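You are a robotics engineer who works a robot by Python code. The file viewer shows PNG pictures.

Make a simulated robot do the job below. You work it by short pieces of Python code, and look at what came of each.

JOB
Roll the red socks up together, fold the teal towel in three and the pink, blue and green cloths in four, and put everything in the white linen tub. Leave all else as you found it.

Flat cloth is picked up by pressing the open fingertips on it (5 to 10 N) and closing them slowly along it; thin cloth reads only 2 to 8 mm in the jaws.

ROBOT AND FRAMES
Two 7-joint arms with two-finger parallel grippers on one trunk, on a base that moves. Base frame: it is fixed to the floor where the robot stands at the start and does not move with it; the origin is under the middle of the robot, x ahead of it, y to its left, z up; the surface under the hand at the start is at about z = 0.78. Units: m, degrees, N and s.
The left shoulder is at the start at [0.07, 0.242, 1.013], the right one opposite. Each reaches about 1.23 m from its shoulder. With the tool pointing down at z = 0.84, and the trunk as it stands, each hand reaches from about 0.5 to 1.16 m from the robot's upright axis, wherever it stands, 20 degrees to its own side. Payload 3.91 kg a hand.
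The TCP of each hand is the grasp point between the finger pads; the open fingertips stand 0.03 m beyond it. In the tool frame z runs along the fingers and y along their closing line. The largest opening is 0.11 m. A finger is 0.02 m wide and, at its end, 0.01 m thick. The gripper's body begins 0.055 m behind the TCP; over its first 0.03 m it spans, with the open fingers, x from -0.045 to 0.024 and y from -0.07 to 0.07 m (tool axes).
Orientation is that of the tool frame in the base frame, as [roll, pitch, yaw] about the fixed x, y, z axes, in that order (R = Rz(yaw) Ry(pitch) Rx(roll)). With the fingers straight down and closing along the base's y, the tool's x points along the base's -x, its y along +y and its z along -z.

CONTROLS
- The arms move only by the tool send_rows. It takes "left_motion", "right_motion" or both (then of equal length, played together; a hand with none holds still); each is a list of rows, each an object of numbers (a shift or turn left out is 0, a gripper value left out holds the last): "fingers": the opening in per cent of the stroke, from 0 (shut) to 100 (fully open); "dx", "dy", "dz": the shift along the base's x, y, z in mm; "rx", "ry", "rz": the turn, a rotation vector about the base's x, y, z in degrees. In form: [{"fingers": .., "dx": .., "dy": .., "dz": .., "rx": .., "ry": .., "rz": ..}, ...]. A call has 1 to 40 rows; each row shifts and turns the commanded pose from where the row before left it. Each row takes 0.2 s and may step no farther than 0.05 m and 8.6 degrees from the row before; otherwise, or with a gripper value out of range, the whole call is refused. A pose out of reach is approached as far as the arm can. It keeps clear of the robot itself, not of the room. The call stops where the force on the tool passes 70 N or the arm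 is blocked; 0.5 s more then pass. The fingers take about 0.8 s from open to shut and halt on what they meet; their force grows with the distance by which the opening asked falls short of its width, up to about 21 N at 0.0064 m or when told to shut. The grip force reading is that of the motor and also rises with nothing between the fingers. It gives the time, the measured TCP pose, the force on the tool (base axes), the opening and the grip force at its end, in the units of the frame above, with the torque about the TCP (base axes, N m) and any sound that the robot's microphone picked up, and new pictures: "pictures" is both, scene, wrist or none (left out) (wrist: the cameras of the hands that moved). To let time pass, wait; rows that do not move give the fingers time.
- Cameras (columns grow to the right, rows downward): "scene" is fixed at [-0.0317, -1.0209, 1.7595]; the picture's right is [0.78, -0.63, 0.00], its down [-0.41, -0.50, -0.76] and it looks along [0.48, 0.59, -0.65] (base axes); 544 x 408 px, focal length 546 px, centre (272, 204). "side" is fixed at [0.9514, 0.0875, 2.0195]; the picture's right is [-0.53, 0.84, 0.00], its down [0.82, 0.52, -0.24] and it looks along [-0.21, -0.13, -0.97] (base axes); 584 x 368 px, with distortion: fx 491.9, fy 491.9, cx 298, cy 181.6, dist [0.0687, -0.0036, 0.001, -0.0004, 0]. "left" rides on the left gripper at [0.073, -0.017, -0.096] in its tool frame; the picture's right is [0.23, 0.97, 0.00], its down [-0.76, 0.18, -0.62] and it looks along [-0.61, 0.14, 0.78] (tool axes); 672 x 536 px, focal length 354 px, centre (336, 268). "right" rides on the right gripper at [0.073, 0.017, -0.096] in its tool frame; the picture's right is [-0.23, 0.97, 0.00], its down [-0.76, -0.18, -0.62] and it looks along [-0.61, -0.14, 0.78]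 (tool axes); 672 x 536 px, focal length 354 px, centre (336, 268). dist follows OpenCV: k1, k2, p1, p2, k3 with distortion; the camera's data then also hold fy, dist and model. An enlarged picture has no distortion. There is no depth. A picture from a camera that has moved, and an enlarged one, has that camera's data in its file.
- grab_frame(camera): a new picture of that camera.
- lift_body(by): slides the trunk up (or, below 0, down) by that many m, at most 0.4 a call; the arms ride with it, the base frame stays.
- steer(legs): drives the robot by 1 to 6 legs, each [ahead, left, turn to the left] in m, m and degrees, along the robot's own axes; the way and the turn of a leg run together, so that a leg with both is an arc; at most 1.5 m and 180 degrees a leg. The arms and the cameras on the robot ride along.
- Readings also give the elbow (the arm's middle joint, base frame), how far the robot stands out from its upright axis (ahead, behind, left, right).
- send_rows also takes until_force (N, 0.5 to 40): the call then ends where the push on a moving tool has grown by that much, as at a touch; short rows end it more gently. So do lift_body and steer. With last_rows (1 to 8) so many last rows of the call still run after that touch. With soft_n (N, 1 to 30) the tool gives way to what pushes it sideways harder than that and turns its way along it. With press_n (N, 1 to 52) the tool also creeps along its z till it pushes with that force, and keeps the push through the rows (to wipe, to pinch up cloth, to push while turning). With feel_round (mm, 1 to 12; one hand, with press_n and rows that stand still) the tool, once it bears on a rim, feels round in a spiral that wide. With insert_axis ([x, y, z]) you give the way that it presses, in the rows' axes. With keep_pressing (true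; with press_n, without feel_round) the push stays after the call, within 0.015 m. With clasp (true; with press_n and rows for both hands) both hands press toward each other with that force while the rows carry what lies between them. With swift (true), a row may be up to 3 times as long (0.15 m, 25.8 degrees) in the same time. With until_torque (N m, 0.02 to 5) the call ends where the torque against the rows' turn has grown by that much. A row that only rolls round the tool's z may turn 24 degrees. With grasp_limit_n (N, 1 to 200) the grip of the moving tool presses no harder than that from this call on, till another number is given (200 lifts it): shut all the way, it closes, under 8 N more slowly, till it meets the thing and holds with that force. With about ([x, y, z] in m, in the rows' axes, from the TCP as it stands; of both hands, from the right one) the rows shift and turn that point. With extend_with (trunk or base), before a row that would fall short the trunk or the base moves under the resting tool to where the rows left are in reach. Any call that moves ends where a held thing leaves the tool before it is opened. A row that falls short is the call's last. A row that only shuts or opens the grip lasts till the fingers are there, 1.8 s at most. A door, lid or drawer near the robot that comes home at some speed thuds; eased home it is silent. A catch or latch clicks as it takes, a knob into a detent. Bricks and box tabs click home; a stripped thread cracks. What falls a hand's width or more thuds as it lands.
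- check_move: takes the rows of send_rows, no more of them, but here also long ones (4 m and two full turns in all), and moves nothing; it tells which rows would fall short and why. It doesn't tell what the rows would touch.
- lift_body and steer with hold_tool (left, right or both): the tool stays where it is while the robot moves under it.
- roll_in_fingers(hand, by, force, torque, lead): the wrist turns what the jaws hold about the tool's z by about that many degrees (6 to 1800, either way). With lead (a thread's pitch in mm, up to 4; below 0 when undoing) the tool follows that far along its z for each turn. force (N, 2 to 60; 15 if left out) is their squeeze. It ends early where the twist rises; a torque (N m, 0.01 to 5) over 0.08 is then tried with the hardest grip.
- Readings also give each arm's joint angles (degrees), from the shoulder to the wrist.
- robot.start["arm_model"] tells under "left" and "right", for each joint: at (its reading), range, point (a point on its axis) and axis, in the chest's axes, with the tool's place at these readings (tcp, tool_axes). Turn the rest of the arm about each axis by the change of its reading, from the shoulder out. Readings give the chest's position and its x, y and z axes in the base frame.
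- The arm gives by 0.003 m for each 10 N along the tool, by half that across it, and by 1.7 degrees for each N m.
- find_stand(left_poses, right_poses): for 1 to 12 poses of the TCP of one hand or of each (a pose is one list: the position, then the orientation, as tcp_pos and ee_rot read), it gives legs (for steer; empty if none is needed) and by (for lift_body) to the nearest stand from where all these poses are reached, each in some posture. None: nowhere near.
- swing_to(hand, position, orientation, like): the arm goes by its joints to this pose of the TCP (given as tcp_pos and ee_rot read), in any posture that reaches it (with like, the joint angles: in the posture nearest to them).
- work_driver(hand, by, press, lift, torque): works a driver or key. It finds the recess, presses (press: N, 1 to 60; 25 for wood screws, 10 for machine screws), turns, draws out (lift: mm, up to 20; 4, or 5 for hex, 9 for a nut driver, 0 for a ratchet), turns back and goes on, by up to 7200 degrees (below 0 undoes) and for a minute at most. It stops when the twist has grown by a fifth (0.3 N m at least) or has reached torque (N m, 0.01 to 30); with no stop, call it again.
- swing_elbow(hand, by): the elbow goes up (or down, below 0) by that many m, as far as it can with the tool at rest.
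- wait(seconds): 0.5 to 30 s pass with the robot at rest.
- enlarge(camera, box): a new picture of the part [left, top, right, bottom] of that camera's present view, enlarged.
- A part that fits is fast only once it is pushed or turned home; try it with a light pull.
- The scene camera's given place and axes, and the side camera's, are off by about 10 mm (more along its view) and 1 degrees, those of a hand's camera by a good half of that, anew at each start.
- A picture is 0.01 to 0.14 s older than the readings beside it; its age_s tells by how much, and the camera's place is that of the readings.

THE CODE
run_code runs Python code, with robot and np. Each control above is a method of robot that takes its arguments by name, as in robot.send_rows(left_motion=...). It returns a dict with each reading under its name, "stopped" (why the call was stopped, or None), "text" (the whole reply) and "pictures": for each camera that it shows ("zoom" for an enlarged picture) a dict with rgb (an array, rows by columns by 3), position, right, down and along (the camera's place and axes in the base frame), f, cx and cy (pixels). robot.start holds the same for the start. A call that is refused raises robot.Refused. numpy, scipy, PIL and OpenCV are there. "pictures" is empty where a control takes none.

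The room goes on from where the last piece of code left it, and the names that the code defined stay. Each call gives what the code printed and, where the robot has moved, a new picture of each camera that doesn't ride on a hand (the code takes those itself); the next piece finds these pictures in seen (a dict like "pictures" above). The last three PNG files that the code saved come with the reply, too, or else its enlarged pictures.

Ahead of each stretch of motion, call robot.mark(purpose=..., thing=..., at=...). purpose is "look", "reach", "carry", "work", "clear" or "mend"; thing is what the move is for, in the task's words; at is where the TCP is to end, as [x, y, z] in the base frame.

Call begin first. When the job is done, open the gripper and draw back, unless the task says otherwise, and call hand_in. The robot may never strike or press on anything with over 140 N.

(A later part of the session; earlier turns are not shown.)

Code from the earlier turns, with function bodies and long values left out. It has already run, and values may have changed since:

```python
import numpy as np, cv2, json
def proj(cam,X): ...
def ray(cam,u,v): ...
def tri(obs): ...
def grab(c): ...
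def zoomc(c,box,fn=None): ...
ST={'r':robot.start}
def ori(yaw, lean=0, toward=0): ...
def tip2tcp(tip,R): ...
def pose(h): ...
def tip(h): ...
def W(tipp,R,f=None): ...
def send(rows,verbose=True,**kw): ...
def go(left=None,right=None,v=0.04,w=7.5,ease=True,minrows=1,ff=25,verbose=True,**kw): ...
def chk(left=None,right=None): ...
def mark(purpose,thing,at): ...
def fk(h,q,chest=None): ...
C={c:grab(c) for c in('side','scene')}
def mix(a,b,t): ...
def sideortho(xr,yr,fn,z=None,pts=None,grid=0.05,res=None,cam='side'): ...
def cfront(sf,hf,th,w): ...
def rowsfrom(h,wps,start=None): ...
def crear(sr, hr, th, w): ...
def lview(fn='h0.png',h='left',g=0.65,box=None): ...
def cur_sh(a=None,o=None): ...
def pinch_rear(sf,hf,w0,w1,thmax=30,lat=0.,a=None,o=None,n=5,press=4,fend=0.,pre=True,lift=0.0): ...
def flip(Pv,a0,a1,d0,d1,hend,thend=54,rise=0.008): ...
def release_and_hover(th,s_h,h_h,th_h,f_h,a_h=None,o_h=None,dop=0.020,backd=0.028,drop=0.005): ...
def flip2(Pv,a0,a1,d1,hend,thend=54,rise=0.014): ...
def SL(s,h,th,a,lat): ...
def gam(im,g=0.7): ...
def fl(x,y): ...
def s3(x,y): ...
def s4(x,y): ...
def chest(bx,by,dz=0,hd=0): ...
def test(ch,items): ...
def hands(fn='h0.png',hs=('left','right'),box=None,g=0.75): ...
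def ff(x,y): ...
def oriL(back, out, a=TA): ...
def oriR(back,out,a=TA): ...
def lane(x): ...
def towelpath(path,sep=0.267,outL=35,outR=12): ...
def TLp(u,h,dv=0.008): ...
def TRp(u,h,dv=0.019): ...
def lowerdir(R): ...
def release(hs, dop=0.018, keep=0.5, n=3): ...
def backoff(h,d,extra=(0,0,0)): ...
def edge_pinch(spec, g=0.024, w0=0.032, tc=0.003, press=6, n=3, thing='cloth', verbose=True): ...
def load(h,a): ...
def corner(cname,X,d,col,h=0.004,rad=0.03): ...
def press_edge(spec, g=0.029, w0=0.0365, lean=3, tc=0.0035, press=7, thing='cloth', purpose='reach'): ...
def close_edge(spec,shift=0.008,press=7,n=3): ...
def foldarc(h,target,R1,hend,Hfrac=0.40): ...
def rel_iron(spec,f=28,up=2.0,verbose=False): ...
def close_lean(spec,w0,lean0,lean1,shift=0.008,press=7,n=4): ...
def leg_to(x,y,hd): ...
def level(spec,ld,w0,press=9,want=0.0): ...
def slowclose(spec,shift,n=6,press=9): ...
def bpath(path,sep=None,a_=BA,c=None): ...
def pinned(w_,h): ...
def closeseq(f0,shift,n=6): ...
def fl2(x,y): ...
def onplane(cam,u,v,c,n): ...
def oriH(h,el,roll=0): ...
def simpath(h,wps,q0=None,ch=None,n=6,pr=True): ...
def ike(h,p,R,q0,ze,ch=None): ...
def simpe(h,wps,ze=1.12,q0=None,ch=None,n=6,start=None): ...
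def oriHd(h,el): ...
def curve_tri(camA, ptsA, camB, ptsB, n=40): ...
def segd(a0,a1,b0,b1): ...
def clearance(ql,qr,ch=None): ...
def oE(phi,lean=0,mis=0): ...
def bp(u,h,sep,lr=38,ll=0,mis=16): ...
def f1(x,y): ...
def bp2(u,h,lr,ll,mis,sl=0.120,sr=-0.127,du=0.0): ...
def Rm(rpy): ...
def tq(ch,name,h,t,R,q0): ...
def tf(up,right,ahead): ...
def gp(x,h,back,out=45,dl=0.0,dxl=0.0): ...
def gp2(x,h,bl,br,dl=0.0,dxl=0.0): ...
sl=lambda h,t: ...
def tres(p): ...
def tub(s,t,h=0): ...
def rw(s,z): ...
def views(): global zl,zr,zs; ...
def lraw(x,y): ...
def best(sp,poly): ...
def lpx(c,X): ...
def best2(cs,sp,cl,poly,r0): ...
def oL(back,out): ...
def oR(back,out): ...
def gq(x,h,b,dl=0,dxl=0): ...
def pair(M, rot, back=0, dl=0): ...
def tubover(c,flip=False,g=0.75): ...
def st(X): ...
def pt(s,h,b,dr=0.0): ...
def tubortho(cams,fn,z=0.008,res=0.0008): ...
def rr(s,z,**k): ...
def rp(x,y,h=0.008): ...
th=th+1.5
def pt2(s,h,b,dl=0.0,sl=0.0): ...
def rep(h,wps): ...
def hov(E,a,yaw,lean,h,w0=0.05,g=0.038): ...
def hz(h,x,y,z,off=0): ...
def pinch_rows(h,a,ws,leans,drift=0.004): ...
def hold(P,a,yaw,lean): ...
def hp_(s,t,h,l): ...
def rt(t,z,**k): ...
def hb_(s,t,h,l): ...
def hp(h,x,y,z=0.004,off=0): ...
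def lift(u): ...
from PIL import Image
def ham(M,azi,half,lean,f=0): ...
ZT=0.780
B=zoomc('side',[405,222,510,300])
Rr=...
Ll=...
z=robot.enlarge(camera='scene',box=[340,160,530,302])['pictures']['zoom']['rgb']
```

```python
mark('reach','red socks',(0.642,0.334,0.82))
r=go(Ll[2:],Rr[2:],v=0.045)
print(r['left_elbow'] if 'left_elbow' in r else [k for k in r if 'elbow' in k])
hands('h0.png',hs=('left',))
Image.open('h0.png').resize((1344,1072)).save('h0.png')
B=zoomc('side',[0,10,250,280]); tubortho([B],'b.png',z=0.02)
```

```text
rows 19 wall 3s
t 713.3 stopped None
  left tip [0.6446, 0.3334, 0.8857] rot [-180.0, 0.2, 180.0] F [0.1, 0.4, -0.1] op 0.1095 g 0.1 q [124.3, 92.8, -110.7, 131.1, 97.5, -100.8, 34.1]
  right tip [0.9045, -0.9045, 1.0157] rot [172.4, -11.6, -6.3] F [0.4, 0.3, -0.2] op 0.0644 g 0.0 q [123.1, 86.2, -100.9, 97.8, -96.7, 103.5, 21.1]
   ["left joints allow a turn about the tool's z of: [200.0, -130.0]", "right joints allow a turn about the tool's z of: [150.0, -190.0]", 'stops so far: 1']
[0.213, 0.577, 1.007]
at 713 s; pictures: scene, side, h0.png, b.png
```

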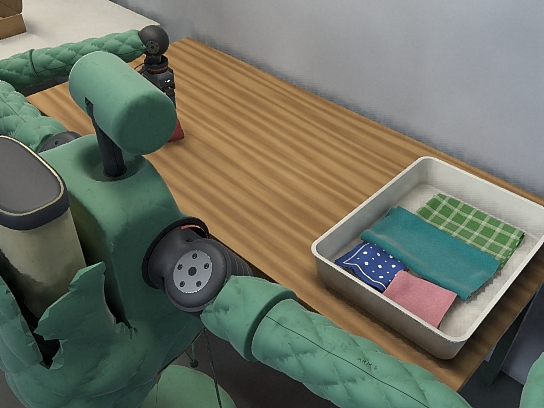

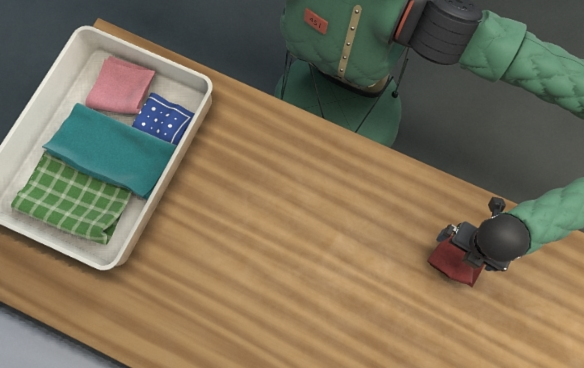

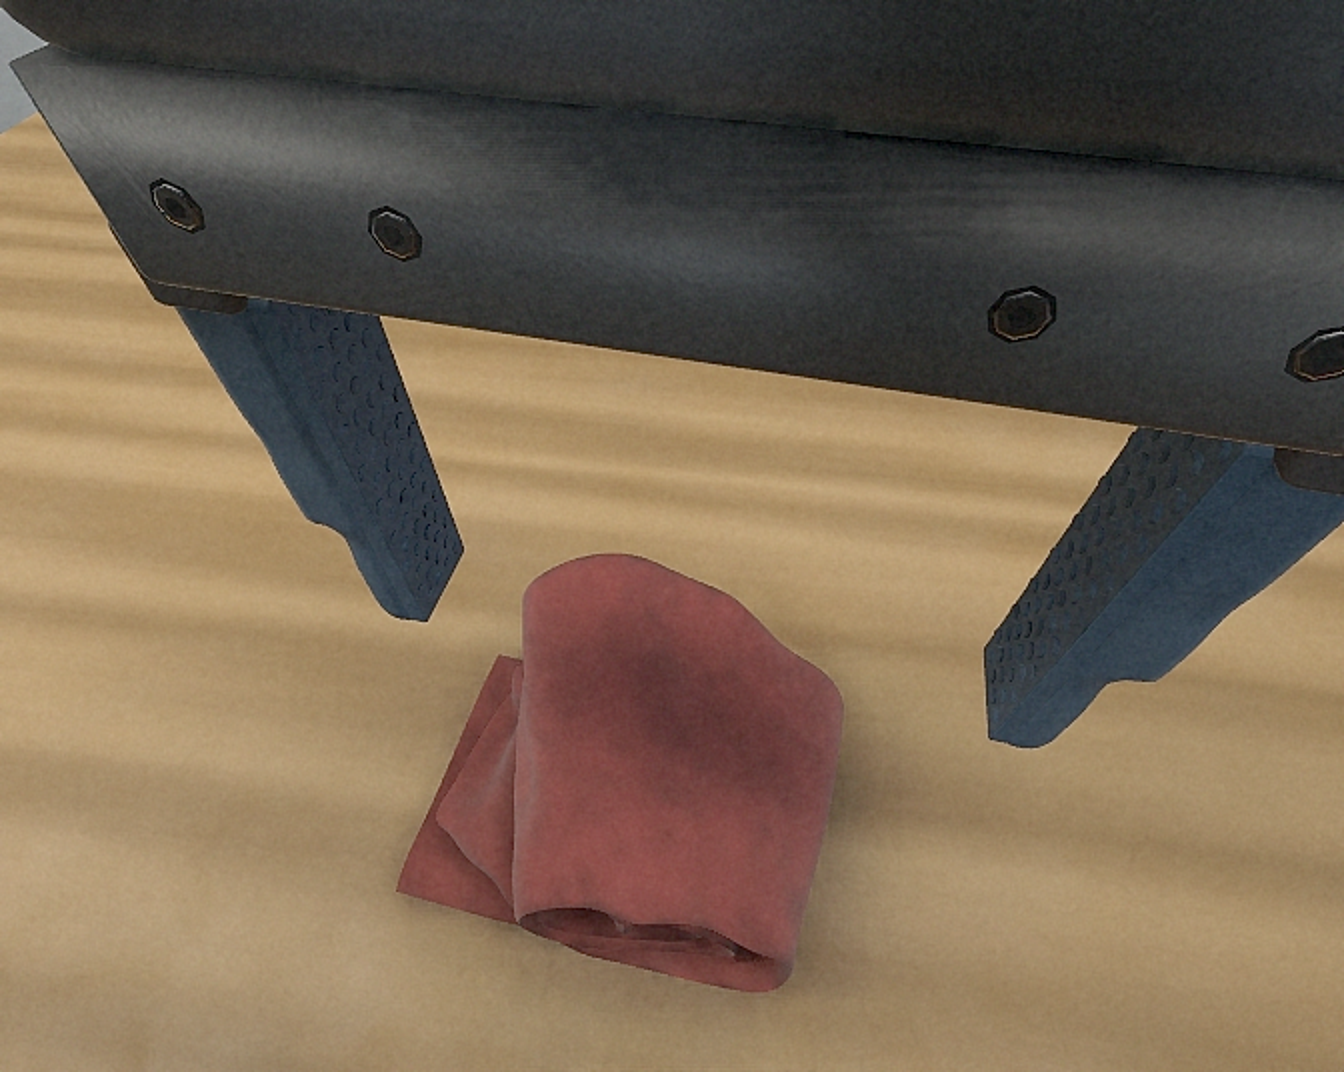

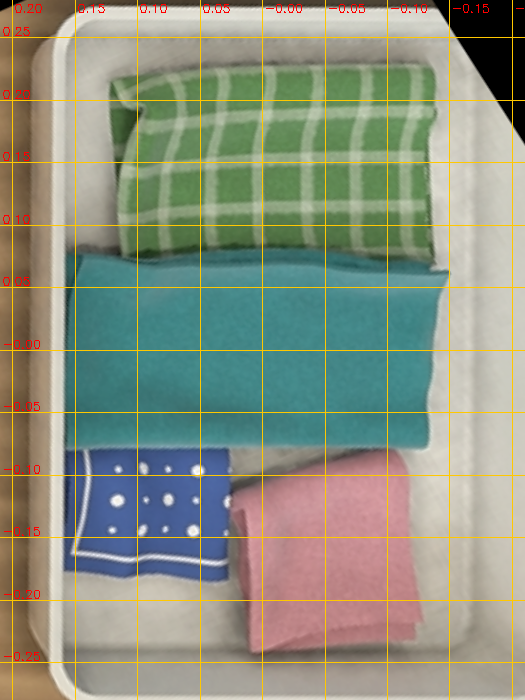

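```python
S_=C['sidez']; Lc=C['left']
def so(x,y): return proj(S_,np.array([x,y,ZT+0.004]))[0]
for nm,(x,y),(u,v) in [('cuff near',(0.601,0.413),(398,890)),('cuff far',(0.682,0.412),(500,657)),('top cuff corner',(0.62,0.41),(437,818)),('near left',(0.59,0.377),(520,920)),('near right',(0.598,0.303),(793,968)),('far right',(0.684,0.291),(843,705)),('far left',(0.676,0.407),(525,595)),('far top',(0.692,0.36),(660,562))]:
    X,e=tri([(S_,*so(x,y)),(Lc,*fl2(u,v))]); print(nm,np.round(X-[0,0,ZT],4),e)
hands('h0.png',hs=('left',),box=[230,20,490,280],g=0.6)
Image.open('h0.png').resize((1100,1100)).save('h0.png')
```

```text
cuff near [0.6014 0.4118 0.0039] [array([-1.4, -0.3]), array([2.2, 0.1])]
cuff far [0.6815 0.4121 0.0007] [array([-0.8, -0.3]), array([1. , 0.2])]
top cuff corner [0.6217 0.4075 0.009 ] [array([-1.3, -0.4]), array([2. , 0.2])]
near left [0.5985 0.3686 0.0325] [array([-1.6, -0.9]), array([2.9, 1.1])]
near right [0.6044 0.2992 0.0258] [array([0.1, 0.1]), array([-0.2, -0.1])]
far right [0.6856 0.2901 0.0106] [array([0.1, 0.2]), array([-0.3, -0.2])]
far left [0.6845 0.3967 0.0414] [array([-0.5, -0.2]), array([0.6, 0.1])]
far top [0.7014 0.3532 0.0482] [array([3.3, 2.1]), array([-4.7, -1.7])]
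at 713 s; pictures: h0.png
```

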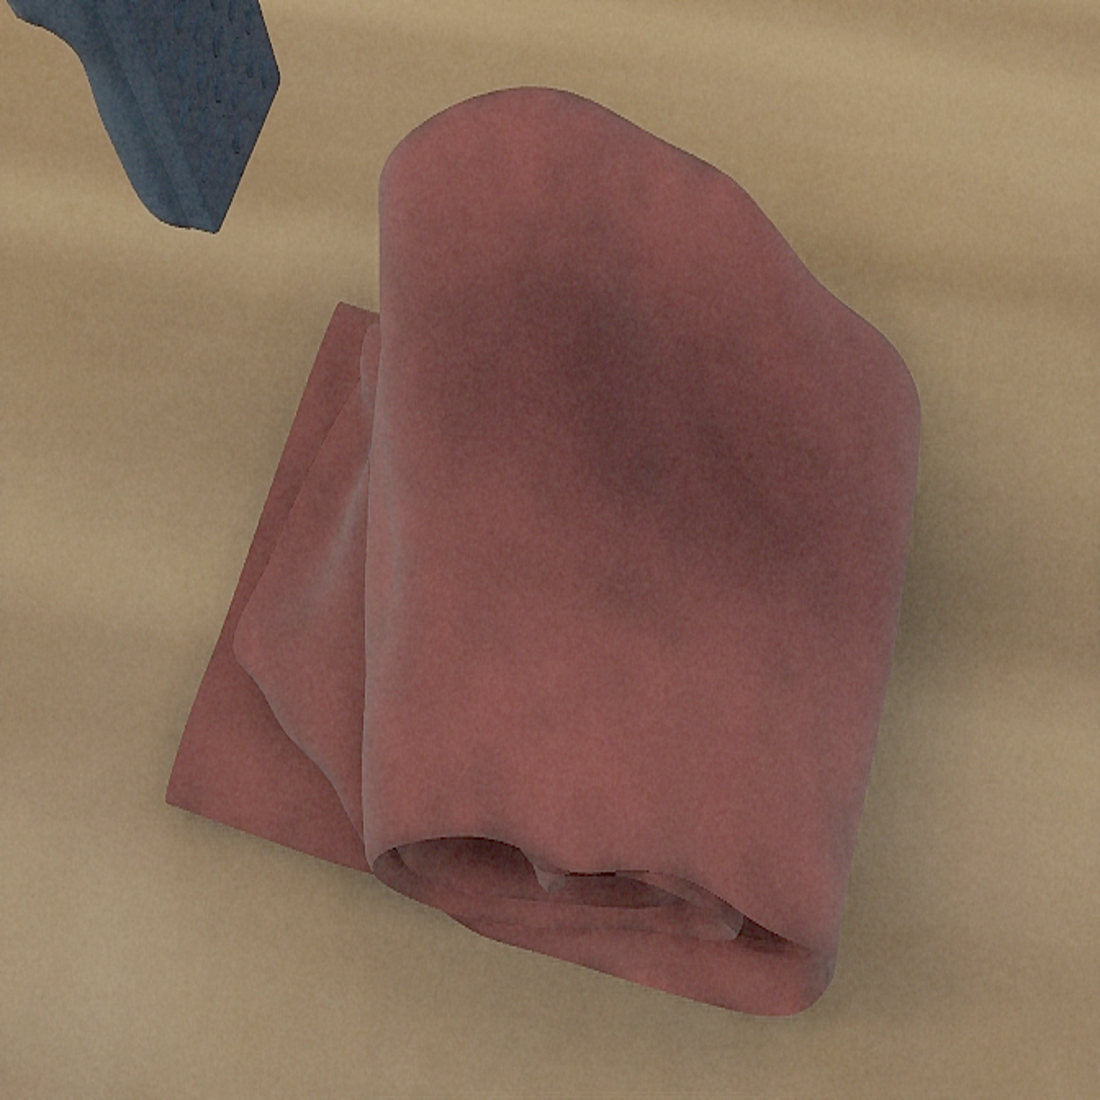

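```python
Rg=ori(5,3.5,-85)
mark('reach','red socks',tip2tcp(np.array([0.643,0.342,ZT+0.0085]),Rg))
r=go([W((0.643,0.342,ZT+0.06),Rg,100),W((0.643,0.342,ZT+0.0085),Rg,100)],v=0.025)
hands('a.png',hs=('left',))
if abs(r['left_contact_force'][2])<4:
    mark('work','red socks',tip2tcp(np.array([0.642,0.352,ZT+0.0105]),Rg))
    r=go([W((0.642,0.352,ZT+0.0105),Rg,45)],ff=8,ease=False)
hands('h0.png',hs=('left',))
B=zoomc('side',[405,212,510,300]); Image.fromarray(gam(B['rgb'],0.7)).save('b.png')
```

```text
rows 6 wall 5s
t 715.0 stopped None
  left tip [0.6429, 0.3413, 0.7882] rot [176.7, 0.2, -174.8] F [-0.2, 0.7, 0.0] op 0.1095 g 0.0 q [115.1, 93.9, -114.5, 132.6, 86.3, -93.2, 39.0]
   ["left joints allow a turn about the tool's z of: [210.0, -130.0]", 'stops so far: 1']
rows 7 wall 17s
t 717.2 stopped None
  left tip [0.6425, 0.3524, 0.7908] rot [176.5, -0.1, -175.1] F [-0.2, 0.3, 0.5] op 0.047 g 0.6 q [115.0, 94.4, -113.8, 131.7, 86.4, -93.9, 37.2]
   ["left joints allow a turn about the tool's z of: [210.0, -130.0]", 'stops so far: 1']
at 719 s; pictures: scene, side, a.png, h0.png, b.png
```

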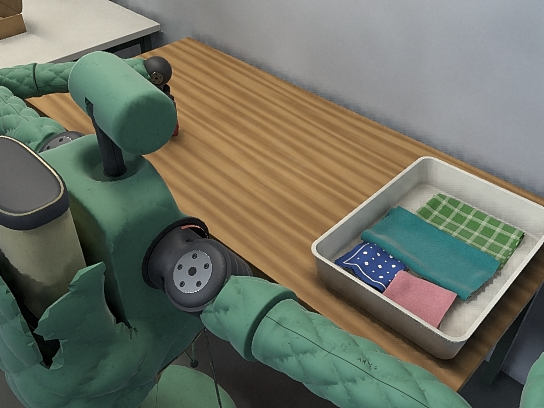

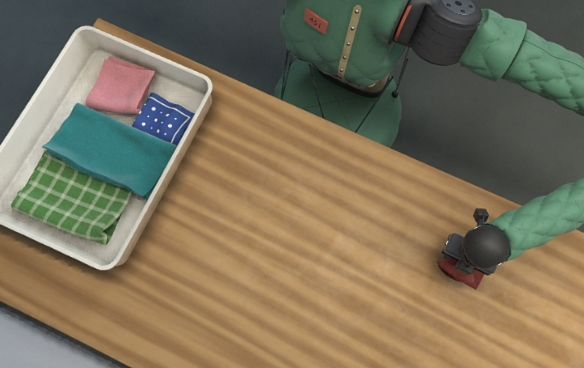

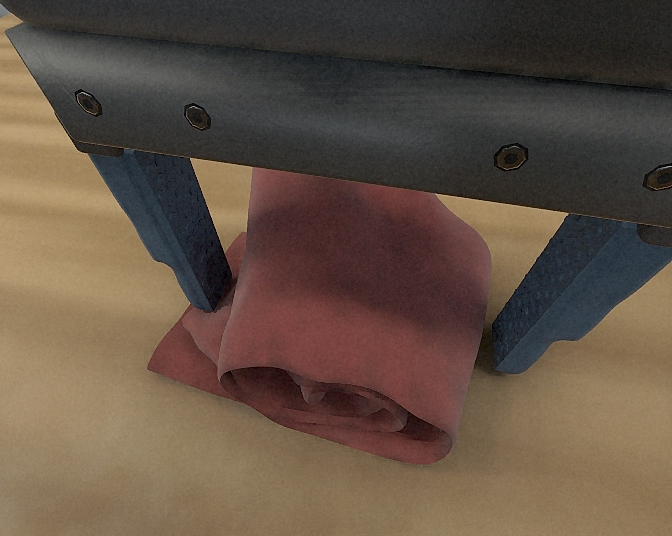

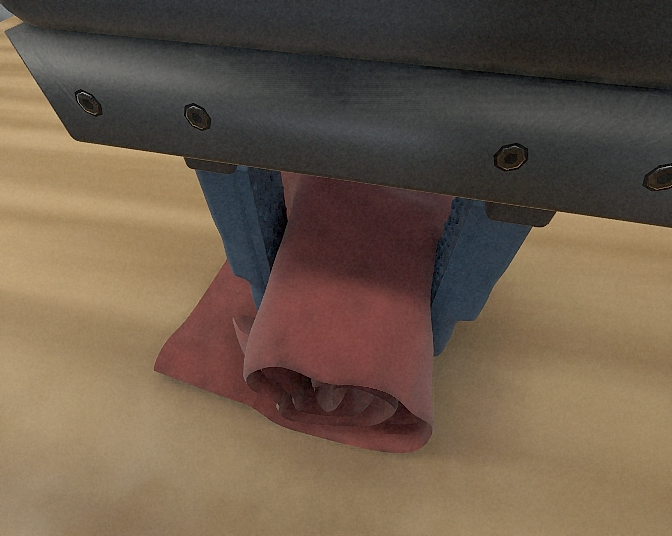

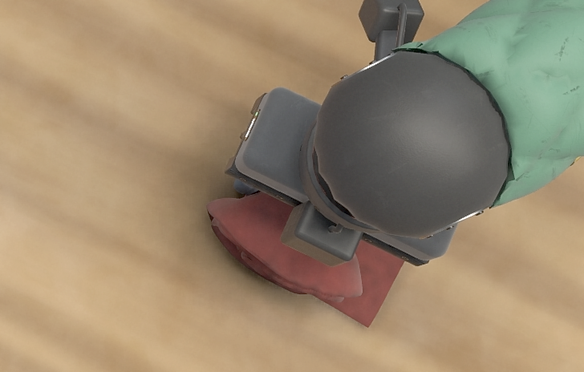

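```python
r=go([W((0.642,0.3555,ZT+0.0125),Rg,30)],ff=5,ease=False)
hands('h0.png',hs=('left',),box=[180,40,560,400],g=0.6)
```

```text
rows 3 wall 29s
t 721.5 stopped None
  left tip [0.642, 0.355, 0.7917] rot [176.5, -0.3, -175.2] F [0.0, 0.2, 1.2] op 0.0322 g 1.6 q [114.7, 94.5, -113.5, 131.5, 86.6, -94.3, 36.8]
   ["left joints allow a turn about the tool's z of: [200.0, -130.0]", 'stops so far: 1']
at 722 s; pictures: scene, side, h0.png
```

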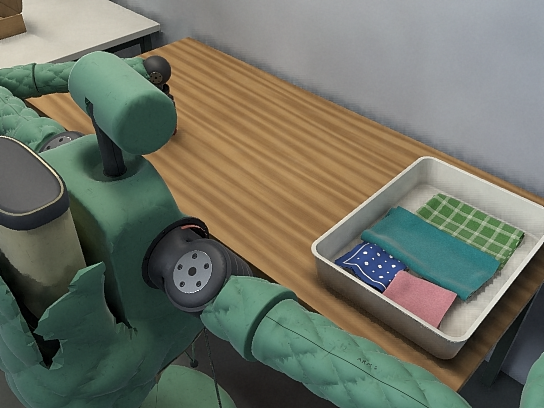

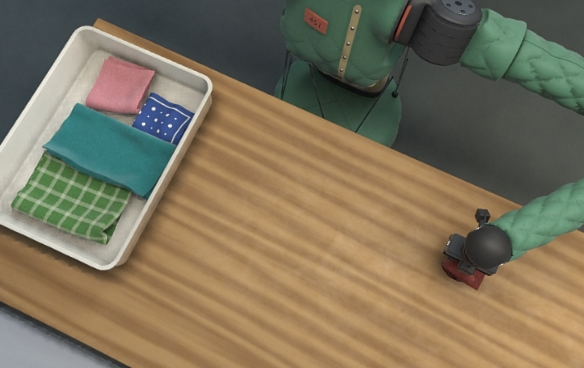

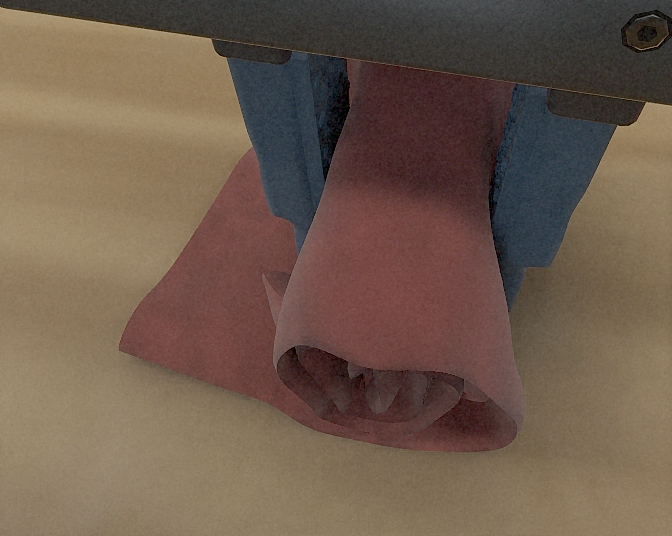

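```python
mark('carry','red socks',tub(0.0,-0.02,0.08))
r=go([W((0.642,0.356,ZT+0.0135),Rg,24),W((0.643,0.358,ZT+0.05),Rg,24),W((0.655,0.345,ZT+0.13),ori(5),24),W((0.72,0.12,ZT+0.215),ori(6),24)],v=0.03,ff=4)
hands('h0.png',hs=('left',),box=[180,40,560,400],g=0.6)
uv,_=proj(grab('scene'),tip('left')); print(uv)
A=zoomc('scene',[uv[0]-55,uv[1]-40,uv[0]+55,uv[1]+55]); Image.fromarray(gam(A['rgb'],0.7)).resize((A['rgb'].shape[1]*2,A['rgb'].shape[0]*2)).save('a.png')
```

```text
rows 16 wall 71s
t 725.2 stopped None
  left tip [0.7196, 0.1197, 0.9944] rot [180.0, 0.0, -173.7] F [0.2, 0.4, -0.9] op 0.027 g 1.3 q [124.4, 64.7, -102.5, 129.3, 112.8, -95.2, 65.2]
   ["left joints allow a turn about the tool's z of: [240.0, -110.0]", 'stops so far: 1']
[220.66801758  97.17031368]
at 726 s; pictures: scene, side, h0.png, a.png
```

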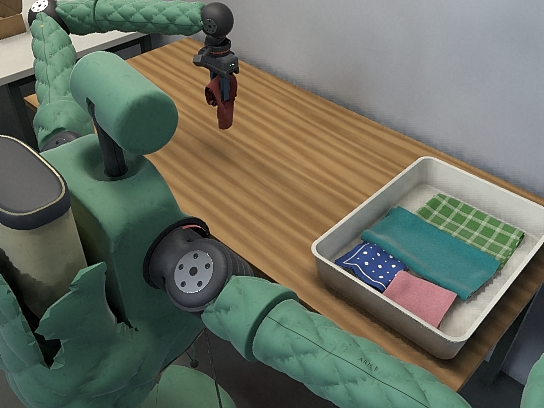

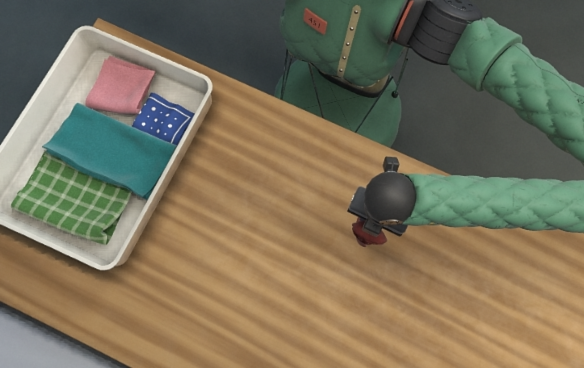

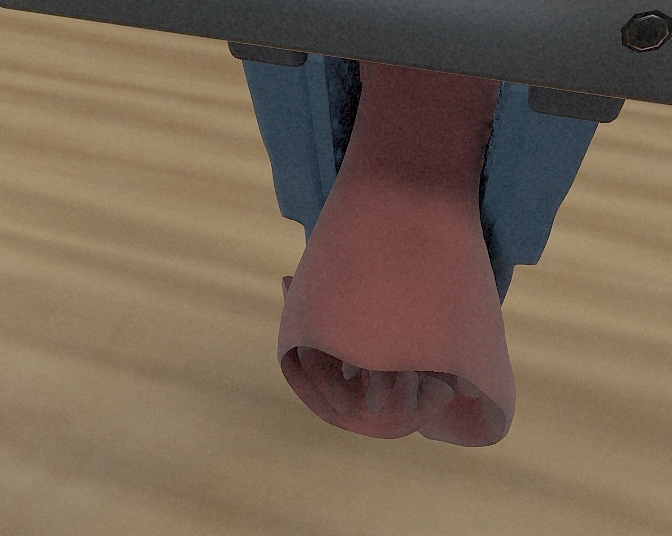

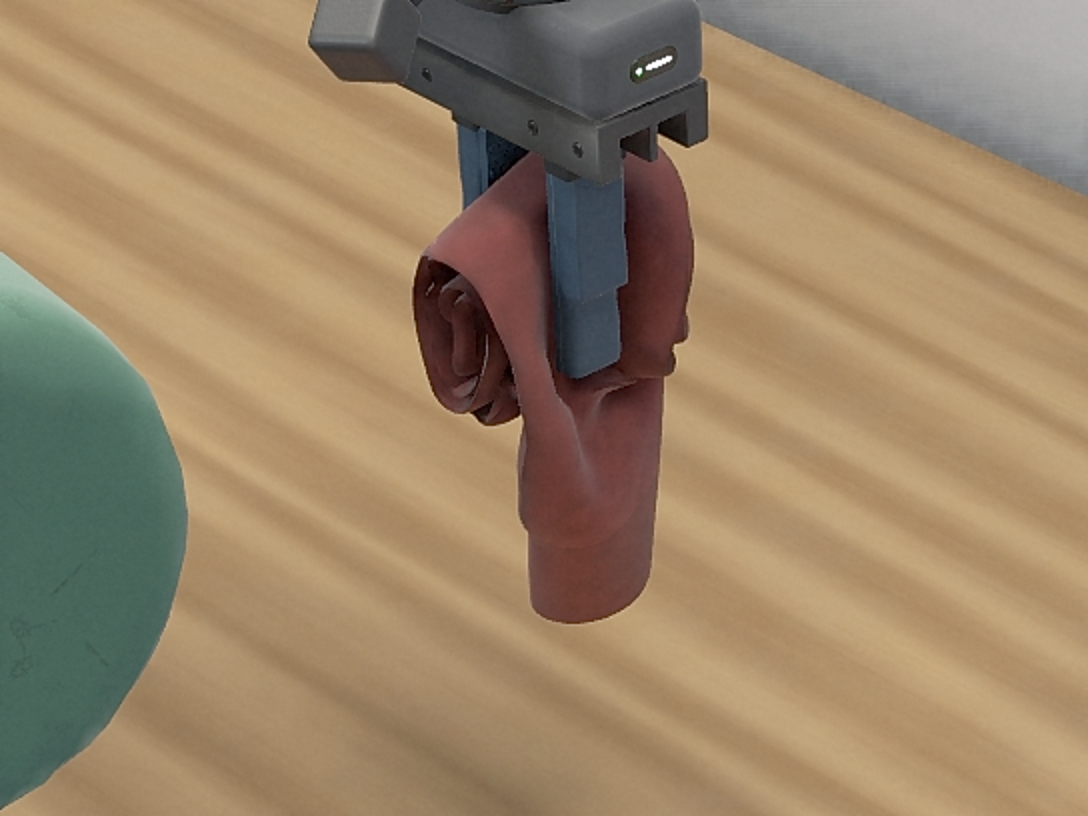

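```python
for y_ in (0.10,0.11,0.12):
    d=ray(A,590/2,620/2); k=(y_-A['position'][1])/d[1]; print(y_,np.round(A['position']+k*d-tip('left'),3))
def sw(t,h,lean,f=24,s=0.0): return W(tub(s,t,h),ori(th,lean,th+90),f)
PP=[W((0.80,-0.22,ZT+0.225),ori(7),24), sw(0.06,0.205,0), sw(0.005,0.13,-5), sw(-0.025,0.097,-5), sw(-0.065,0.066,0), sw(-0.083,0.052,12), sw(-0.068,0.050,45), sw(-0.004,0.071,45,78), sw(0.03,0.2,25,78)]
for i in range(len(PP)):
    ql=simpath('left',PP[:i+1],pr=False)
    print(i,np.round(ql).astype(int),'clr %.3f'%clearance(ql,np.array(ST['r']['right_joint angles'])),np.round(fk('left',ql)[2][3],2),np.round(fk('left',ql)[2][5],2))
chk(PP)
```

```text
0.1 [-0.003 -0.02  -0.094]
0.11 [ 0.004 -0.01  -0.102]
0.12 [ 0.01  0.   -0.11]
0 [120  25 -99 112 117 -84  86] clr 0.565 [0.67 0.26 1.26] [ 0.8  -0.22  1.22]
1 [116  -5 -98  83 117 -83  87] clr 0.389 [ 0.74 -0.    1.25] [ 0.87 -0.49  1.2 ]
2 [ 112  -13 -103   75  116  -84   86] clr 0.327 [ 0.74 -0.08  1.2 ] [ 0.88 -0.56  1.13]
3 [ 110  -17 -104   71  115  -83   86] clr 0.303 [ 0.74 -0.12  1.18] [ 0.88 -0.59  1.1 ]
4 [ 107  -19 -104   68  113  -78   86] clr 0.287 [ 0.74 -0.14  1.15] [ 0.88 -0.61  1.07]
5 [ 105  -16 -103   73  109  -66   88] clr 0.317 [ 0.76 -0.1   1.14] [ 0.88 -0.58  1.05]
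6 [  97   -2 -101   90   93  -34   96] clr 0.405 [0.78 0.03 1.08] [ 0.86 -0.46  0.99]
7 [  99    5 -101   98   93  -34   97] clr 0.450 [0.78 0.09 1.1 ] [ 0.85 -0.4   1.01]
8 [111   3 -95  92 111 -61  90] clr 0.418 [0.75 0.07 1.21] [ 0.86 -0.42  1.18]
check 36 every row is in reach
at 726 s; pictures: scene, side
```

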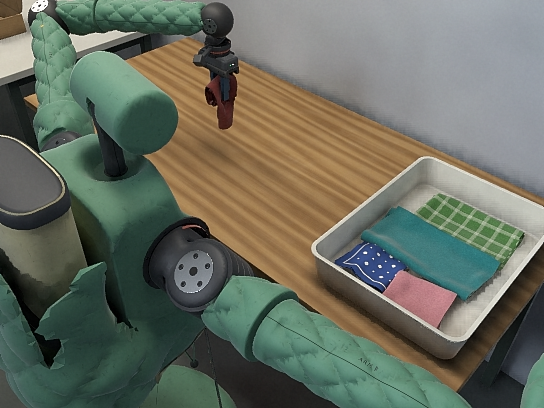

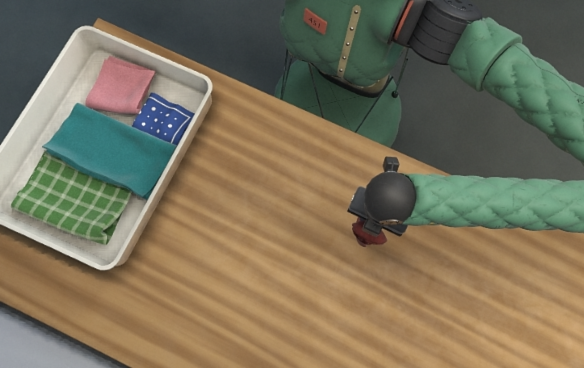

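```python
PP=[W((0.80,-0.22,ZT+0.24),ori(7),24), sw(0.115,0.222,0), sw(0.048,0.138,-4), sw(0.012,0.102,-4)]
mark('carry','red socks',tub(0.0,-0.05,0.08))
r=go(PP[:3],v=0.035)
r=go(PP[3:]+[sw(-0.012,0.085,-2)],v=0.016,ease=False)
hands('h0.png',hs=('left',),box=[100,0,600,400],g=0.7)
uv,_=proj(grab('scene'),tip('left')); print(uv)
A=zoomc('scene',[uv[0]-55,uv[1]-40,uv[0]+55,uv[1]+45]); Image.fromarray(gam(A['rgb'],0.7)).resize((A['rgb'].shape[1]*2,A['rgb'].shape[0]*2)).save('a.png')
```

```text
rows 21 wall 75s
t 731.4 stopped None
  left tip [0.8677, -0.498, 0.9185] rot [176.2, 0.5, -172.2] F [-0.1, 0.6, -0.5] op 0.027 g 1.1 q [114.6, -7.5, -102.1, 83.4, 115.5, -82.2, 88.3]
   ["left joints allow a turn about the tool's z of: [260.0, -90.0]", 'stops so far: 1']
rows 5 wall 45s
t 733.1 stopped None
  left tip [0.8759, -0.5578, 0.8653] rot [177.6, -0.2, -171.7] F [0.4, 0.6, -0.5] op 0.027 g 1.6 q [110.5, -13.7, -103.6, 76.4, 114.0, -79.7, 88.1]
   ["left joints allow a turn about the tool's z of: [260.0, -90.0]", 'stops so far: 1']
[443.27914899 236.75474964]
at 735 s; pictures: scene, side, h0.png, a.png
```

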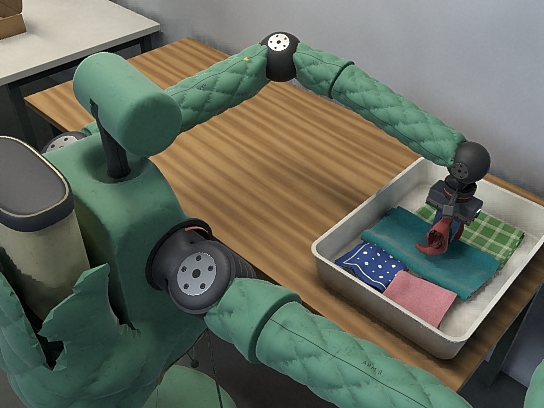

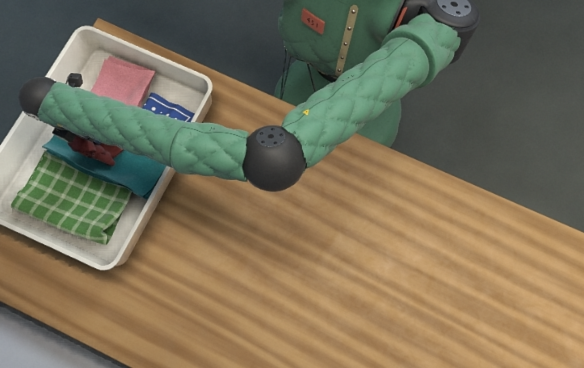

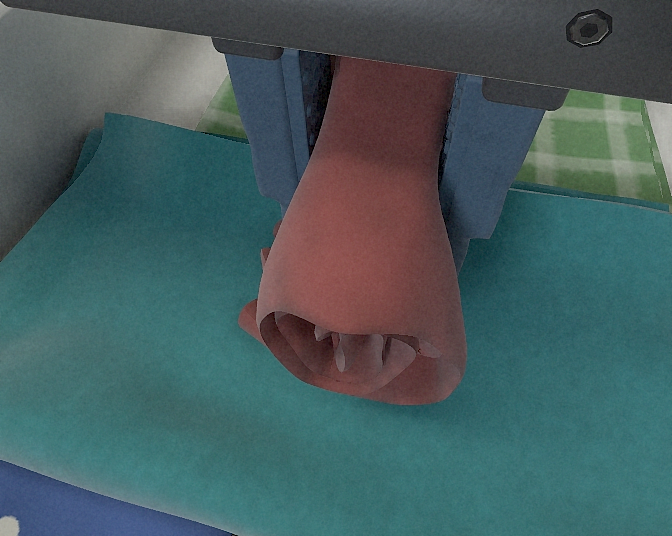

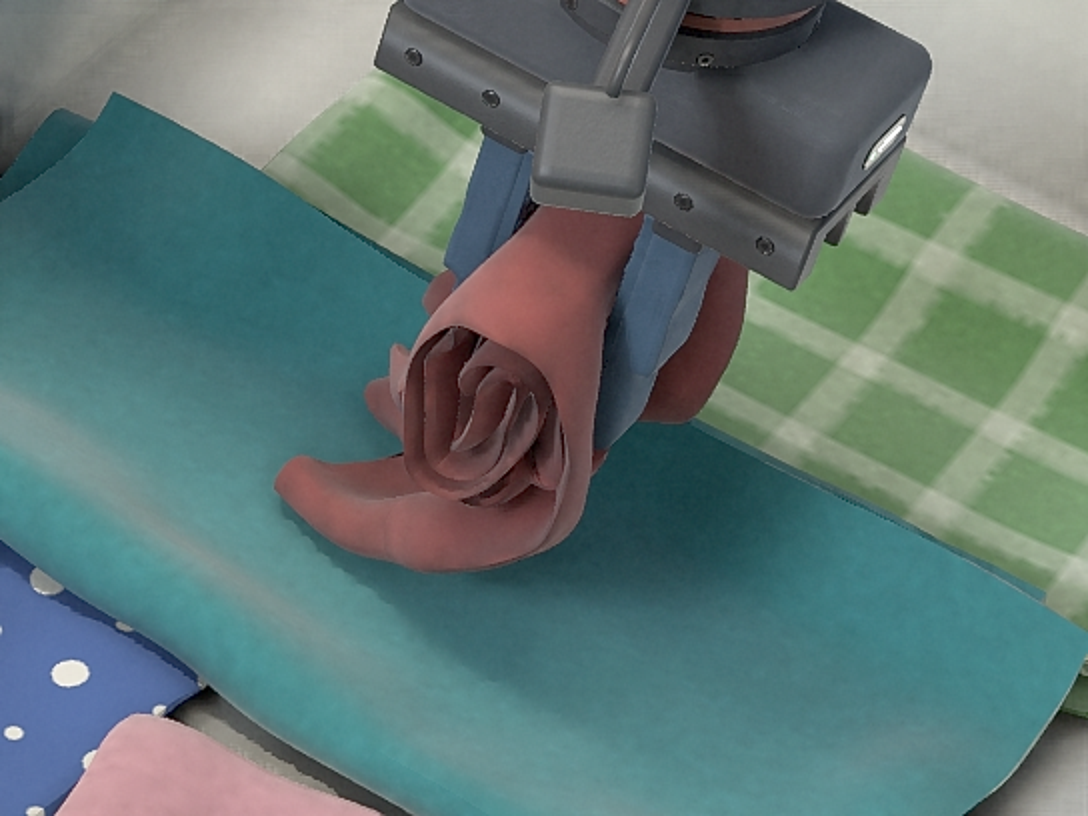

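```python
r=go([sw(-0.04,0.066,0),sw(-0.055,0.055,12)],v=0.016,w=5,ease=False)
hands('h0.png',hs=('left',),box=[100,0,600,400],g=0.7)
uv,_=proj(grab('scene'),tip('left')); print(uv)
A=zoomc('scene',[uv[0]-60,uv[1]-45,uv[0]+50,uv[1]+40]); Image.fromarray(gam(A['rgb'],0.7)).resize((A['rgb'].shape[1]*2,A['rgb'].shape[0]*2)).save('a.png')
B=zoomc('side',[30,100,160,195]); Image.fromarray(gam(B['rgb'],0.7)).resize((B['rgb'].shape[1]*2,B['rgb'].shape[0]*2)).save('b.png')
```

```text
rows 5 wall 37s
t 736.2 stopped None
  left tip [0.8818, -0.599, 0.8349] rot [-168.0, 0.0, -171.8] F [0.0, 0.8, -1.0] op 0.027 g 1.6 q [106.3, -12.1, -102.6, 78.9, 108.7, -65.5, 90.3]
   ["left joints allow a turn about the tool's z of: [260.0, -90.0]", 'stops so far: 1']
[456.34413633 254.43151835]
at 736 s; pictures: scene, side, h0.png, a.png, b.png
```

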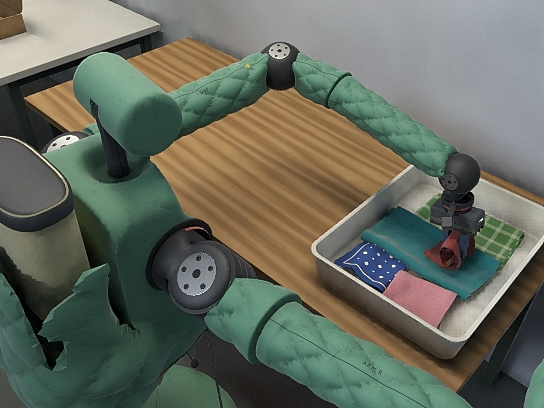

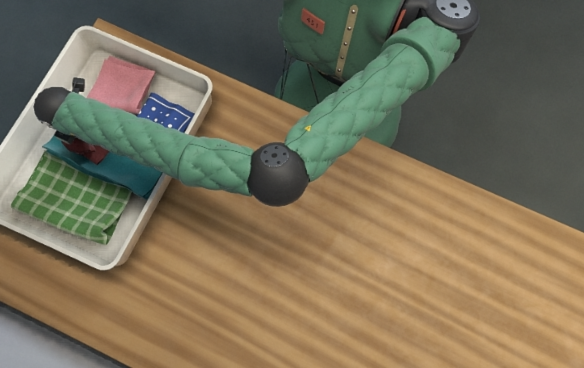

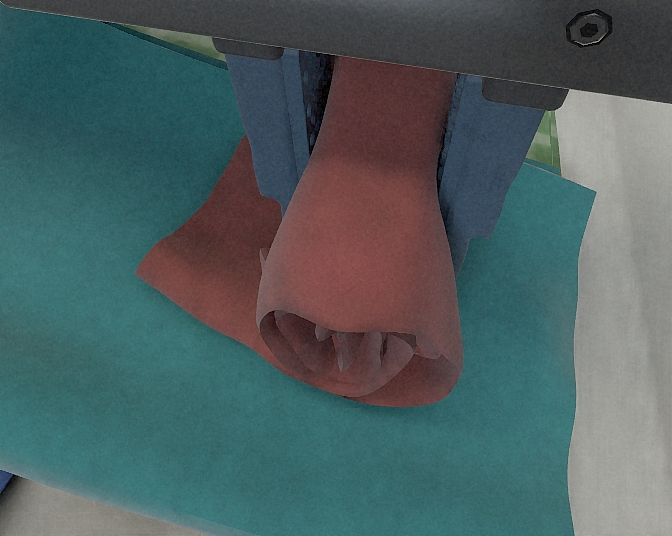

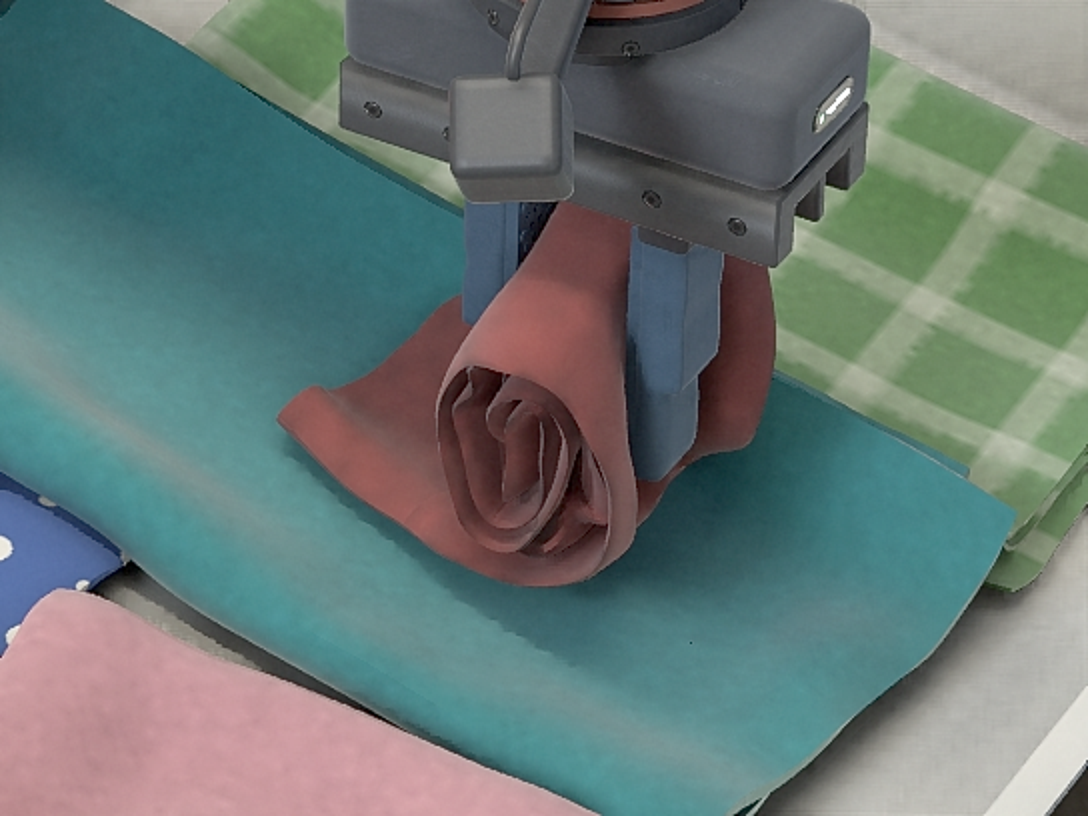

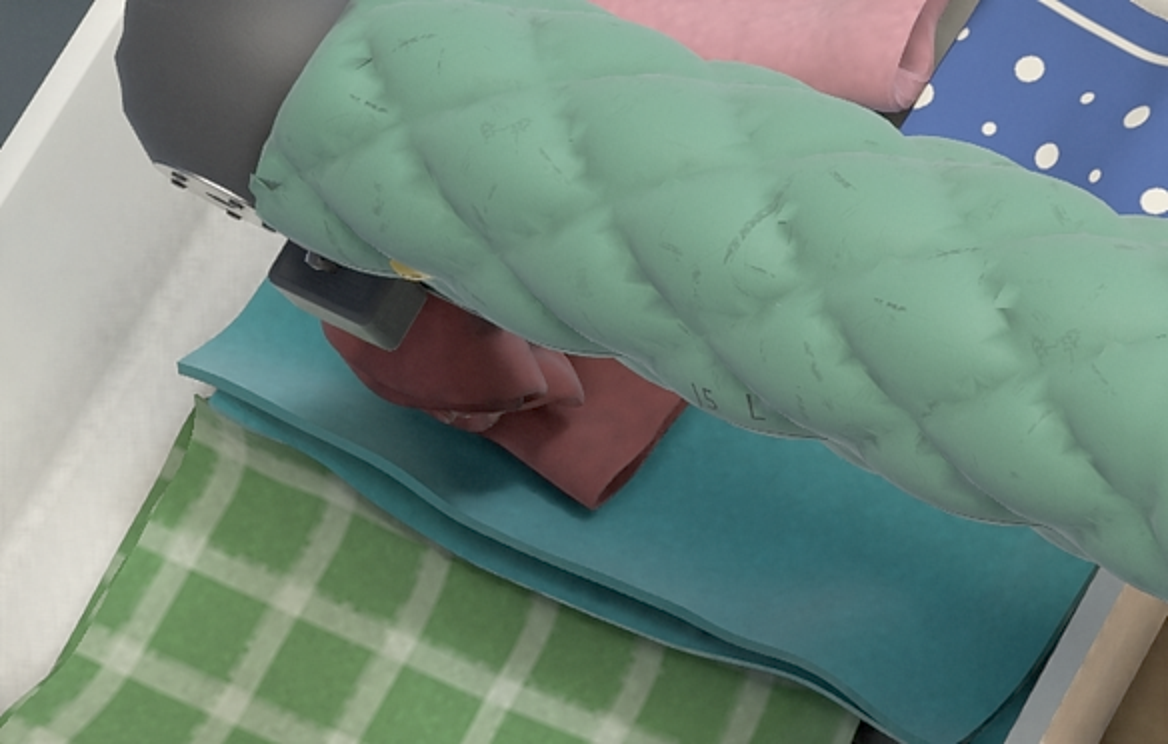

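```python
mark('work','red socks',sw(-0.046,0.047,47)[0])
r=go([sw(-0.056,0.049,28),sw(-0.046,0.047,47)],v=0.016,w=6,until_force=5)
hands('h0.png',hs=('left',),box=[100,0,600,400],g=0.7)
uv,_=proj(grab('scene'),tip('left')); print(uv)
A=zoomc('scene',[uv[0]-70,uv[1]-50,uv[0]+40,uv[1]+35]); Image.fromarray(gam(A['rgb'],0.7)).resize((A['rgb'].shape[1]*2,A['rgb'].shape[0]*2)).save('a.png')
B=zoomc('side',[30,100,160,195]); Image.fromarray(gam(B['rgb'],0.7)).resize((B['rgb'].shape[1]*2,B['rgb'].shape[0]*2)).save('b.png')
```

```text
rows 8 wall 51s
t 738.8 stopped stopped in row 8 (left hand): the held thing left the tool; the commanded pose is now the measured one
  left tip [0.8802, -0.5915, 0.8271] rot [-133.0, 0.3, -172.1] F [1.1, 0.2, -0.8] op 0.0252 g 1.7 q [98.3, 1.1, -101.6, 94.9, 89.7, -30.9, 99.3]
   ["left joints allow a turn about the tool's z of: [270.0, -120.0]", 'stops so far: 1', 'stopped in row 8 (left hand): the held thing left the tool; the commanded pose is now the measured one']
[452.5967334  255.26574061]
at 739 s; pictures: scene, side, h0.png, a.png, b.png
```

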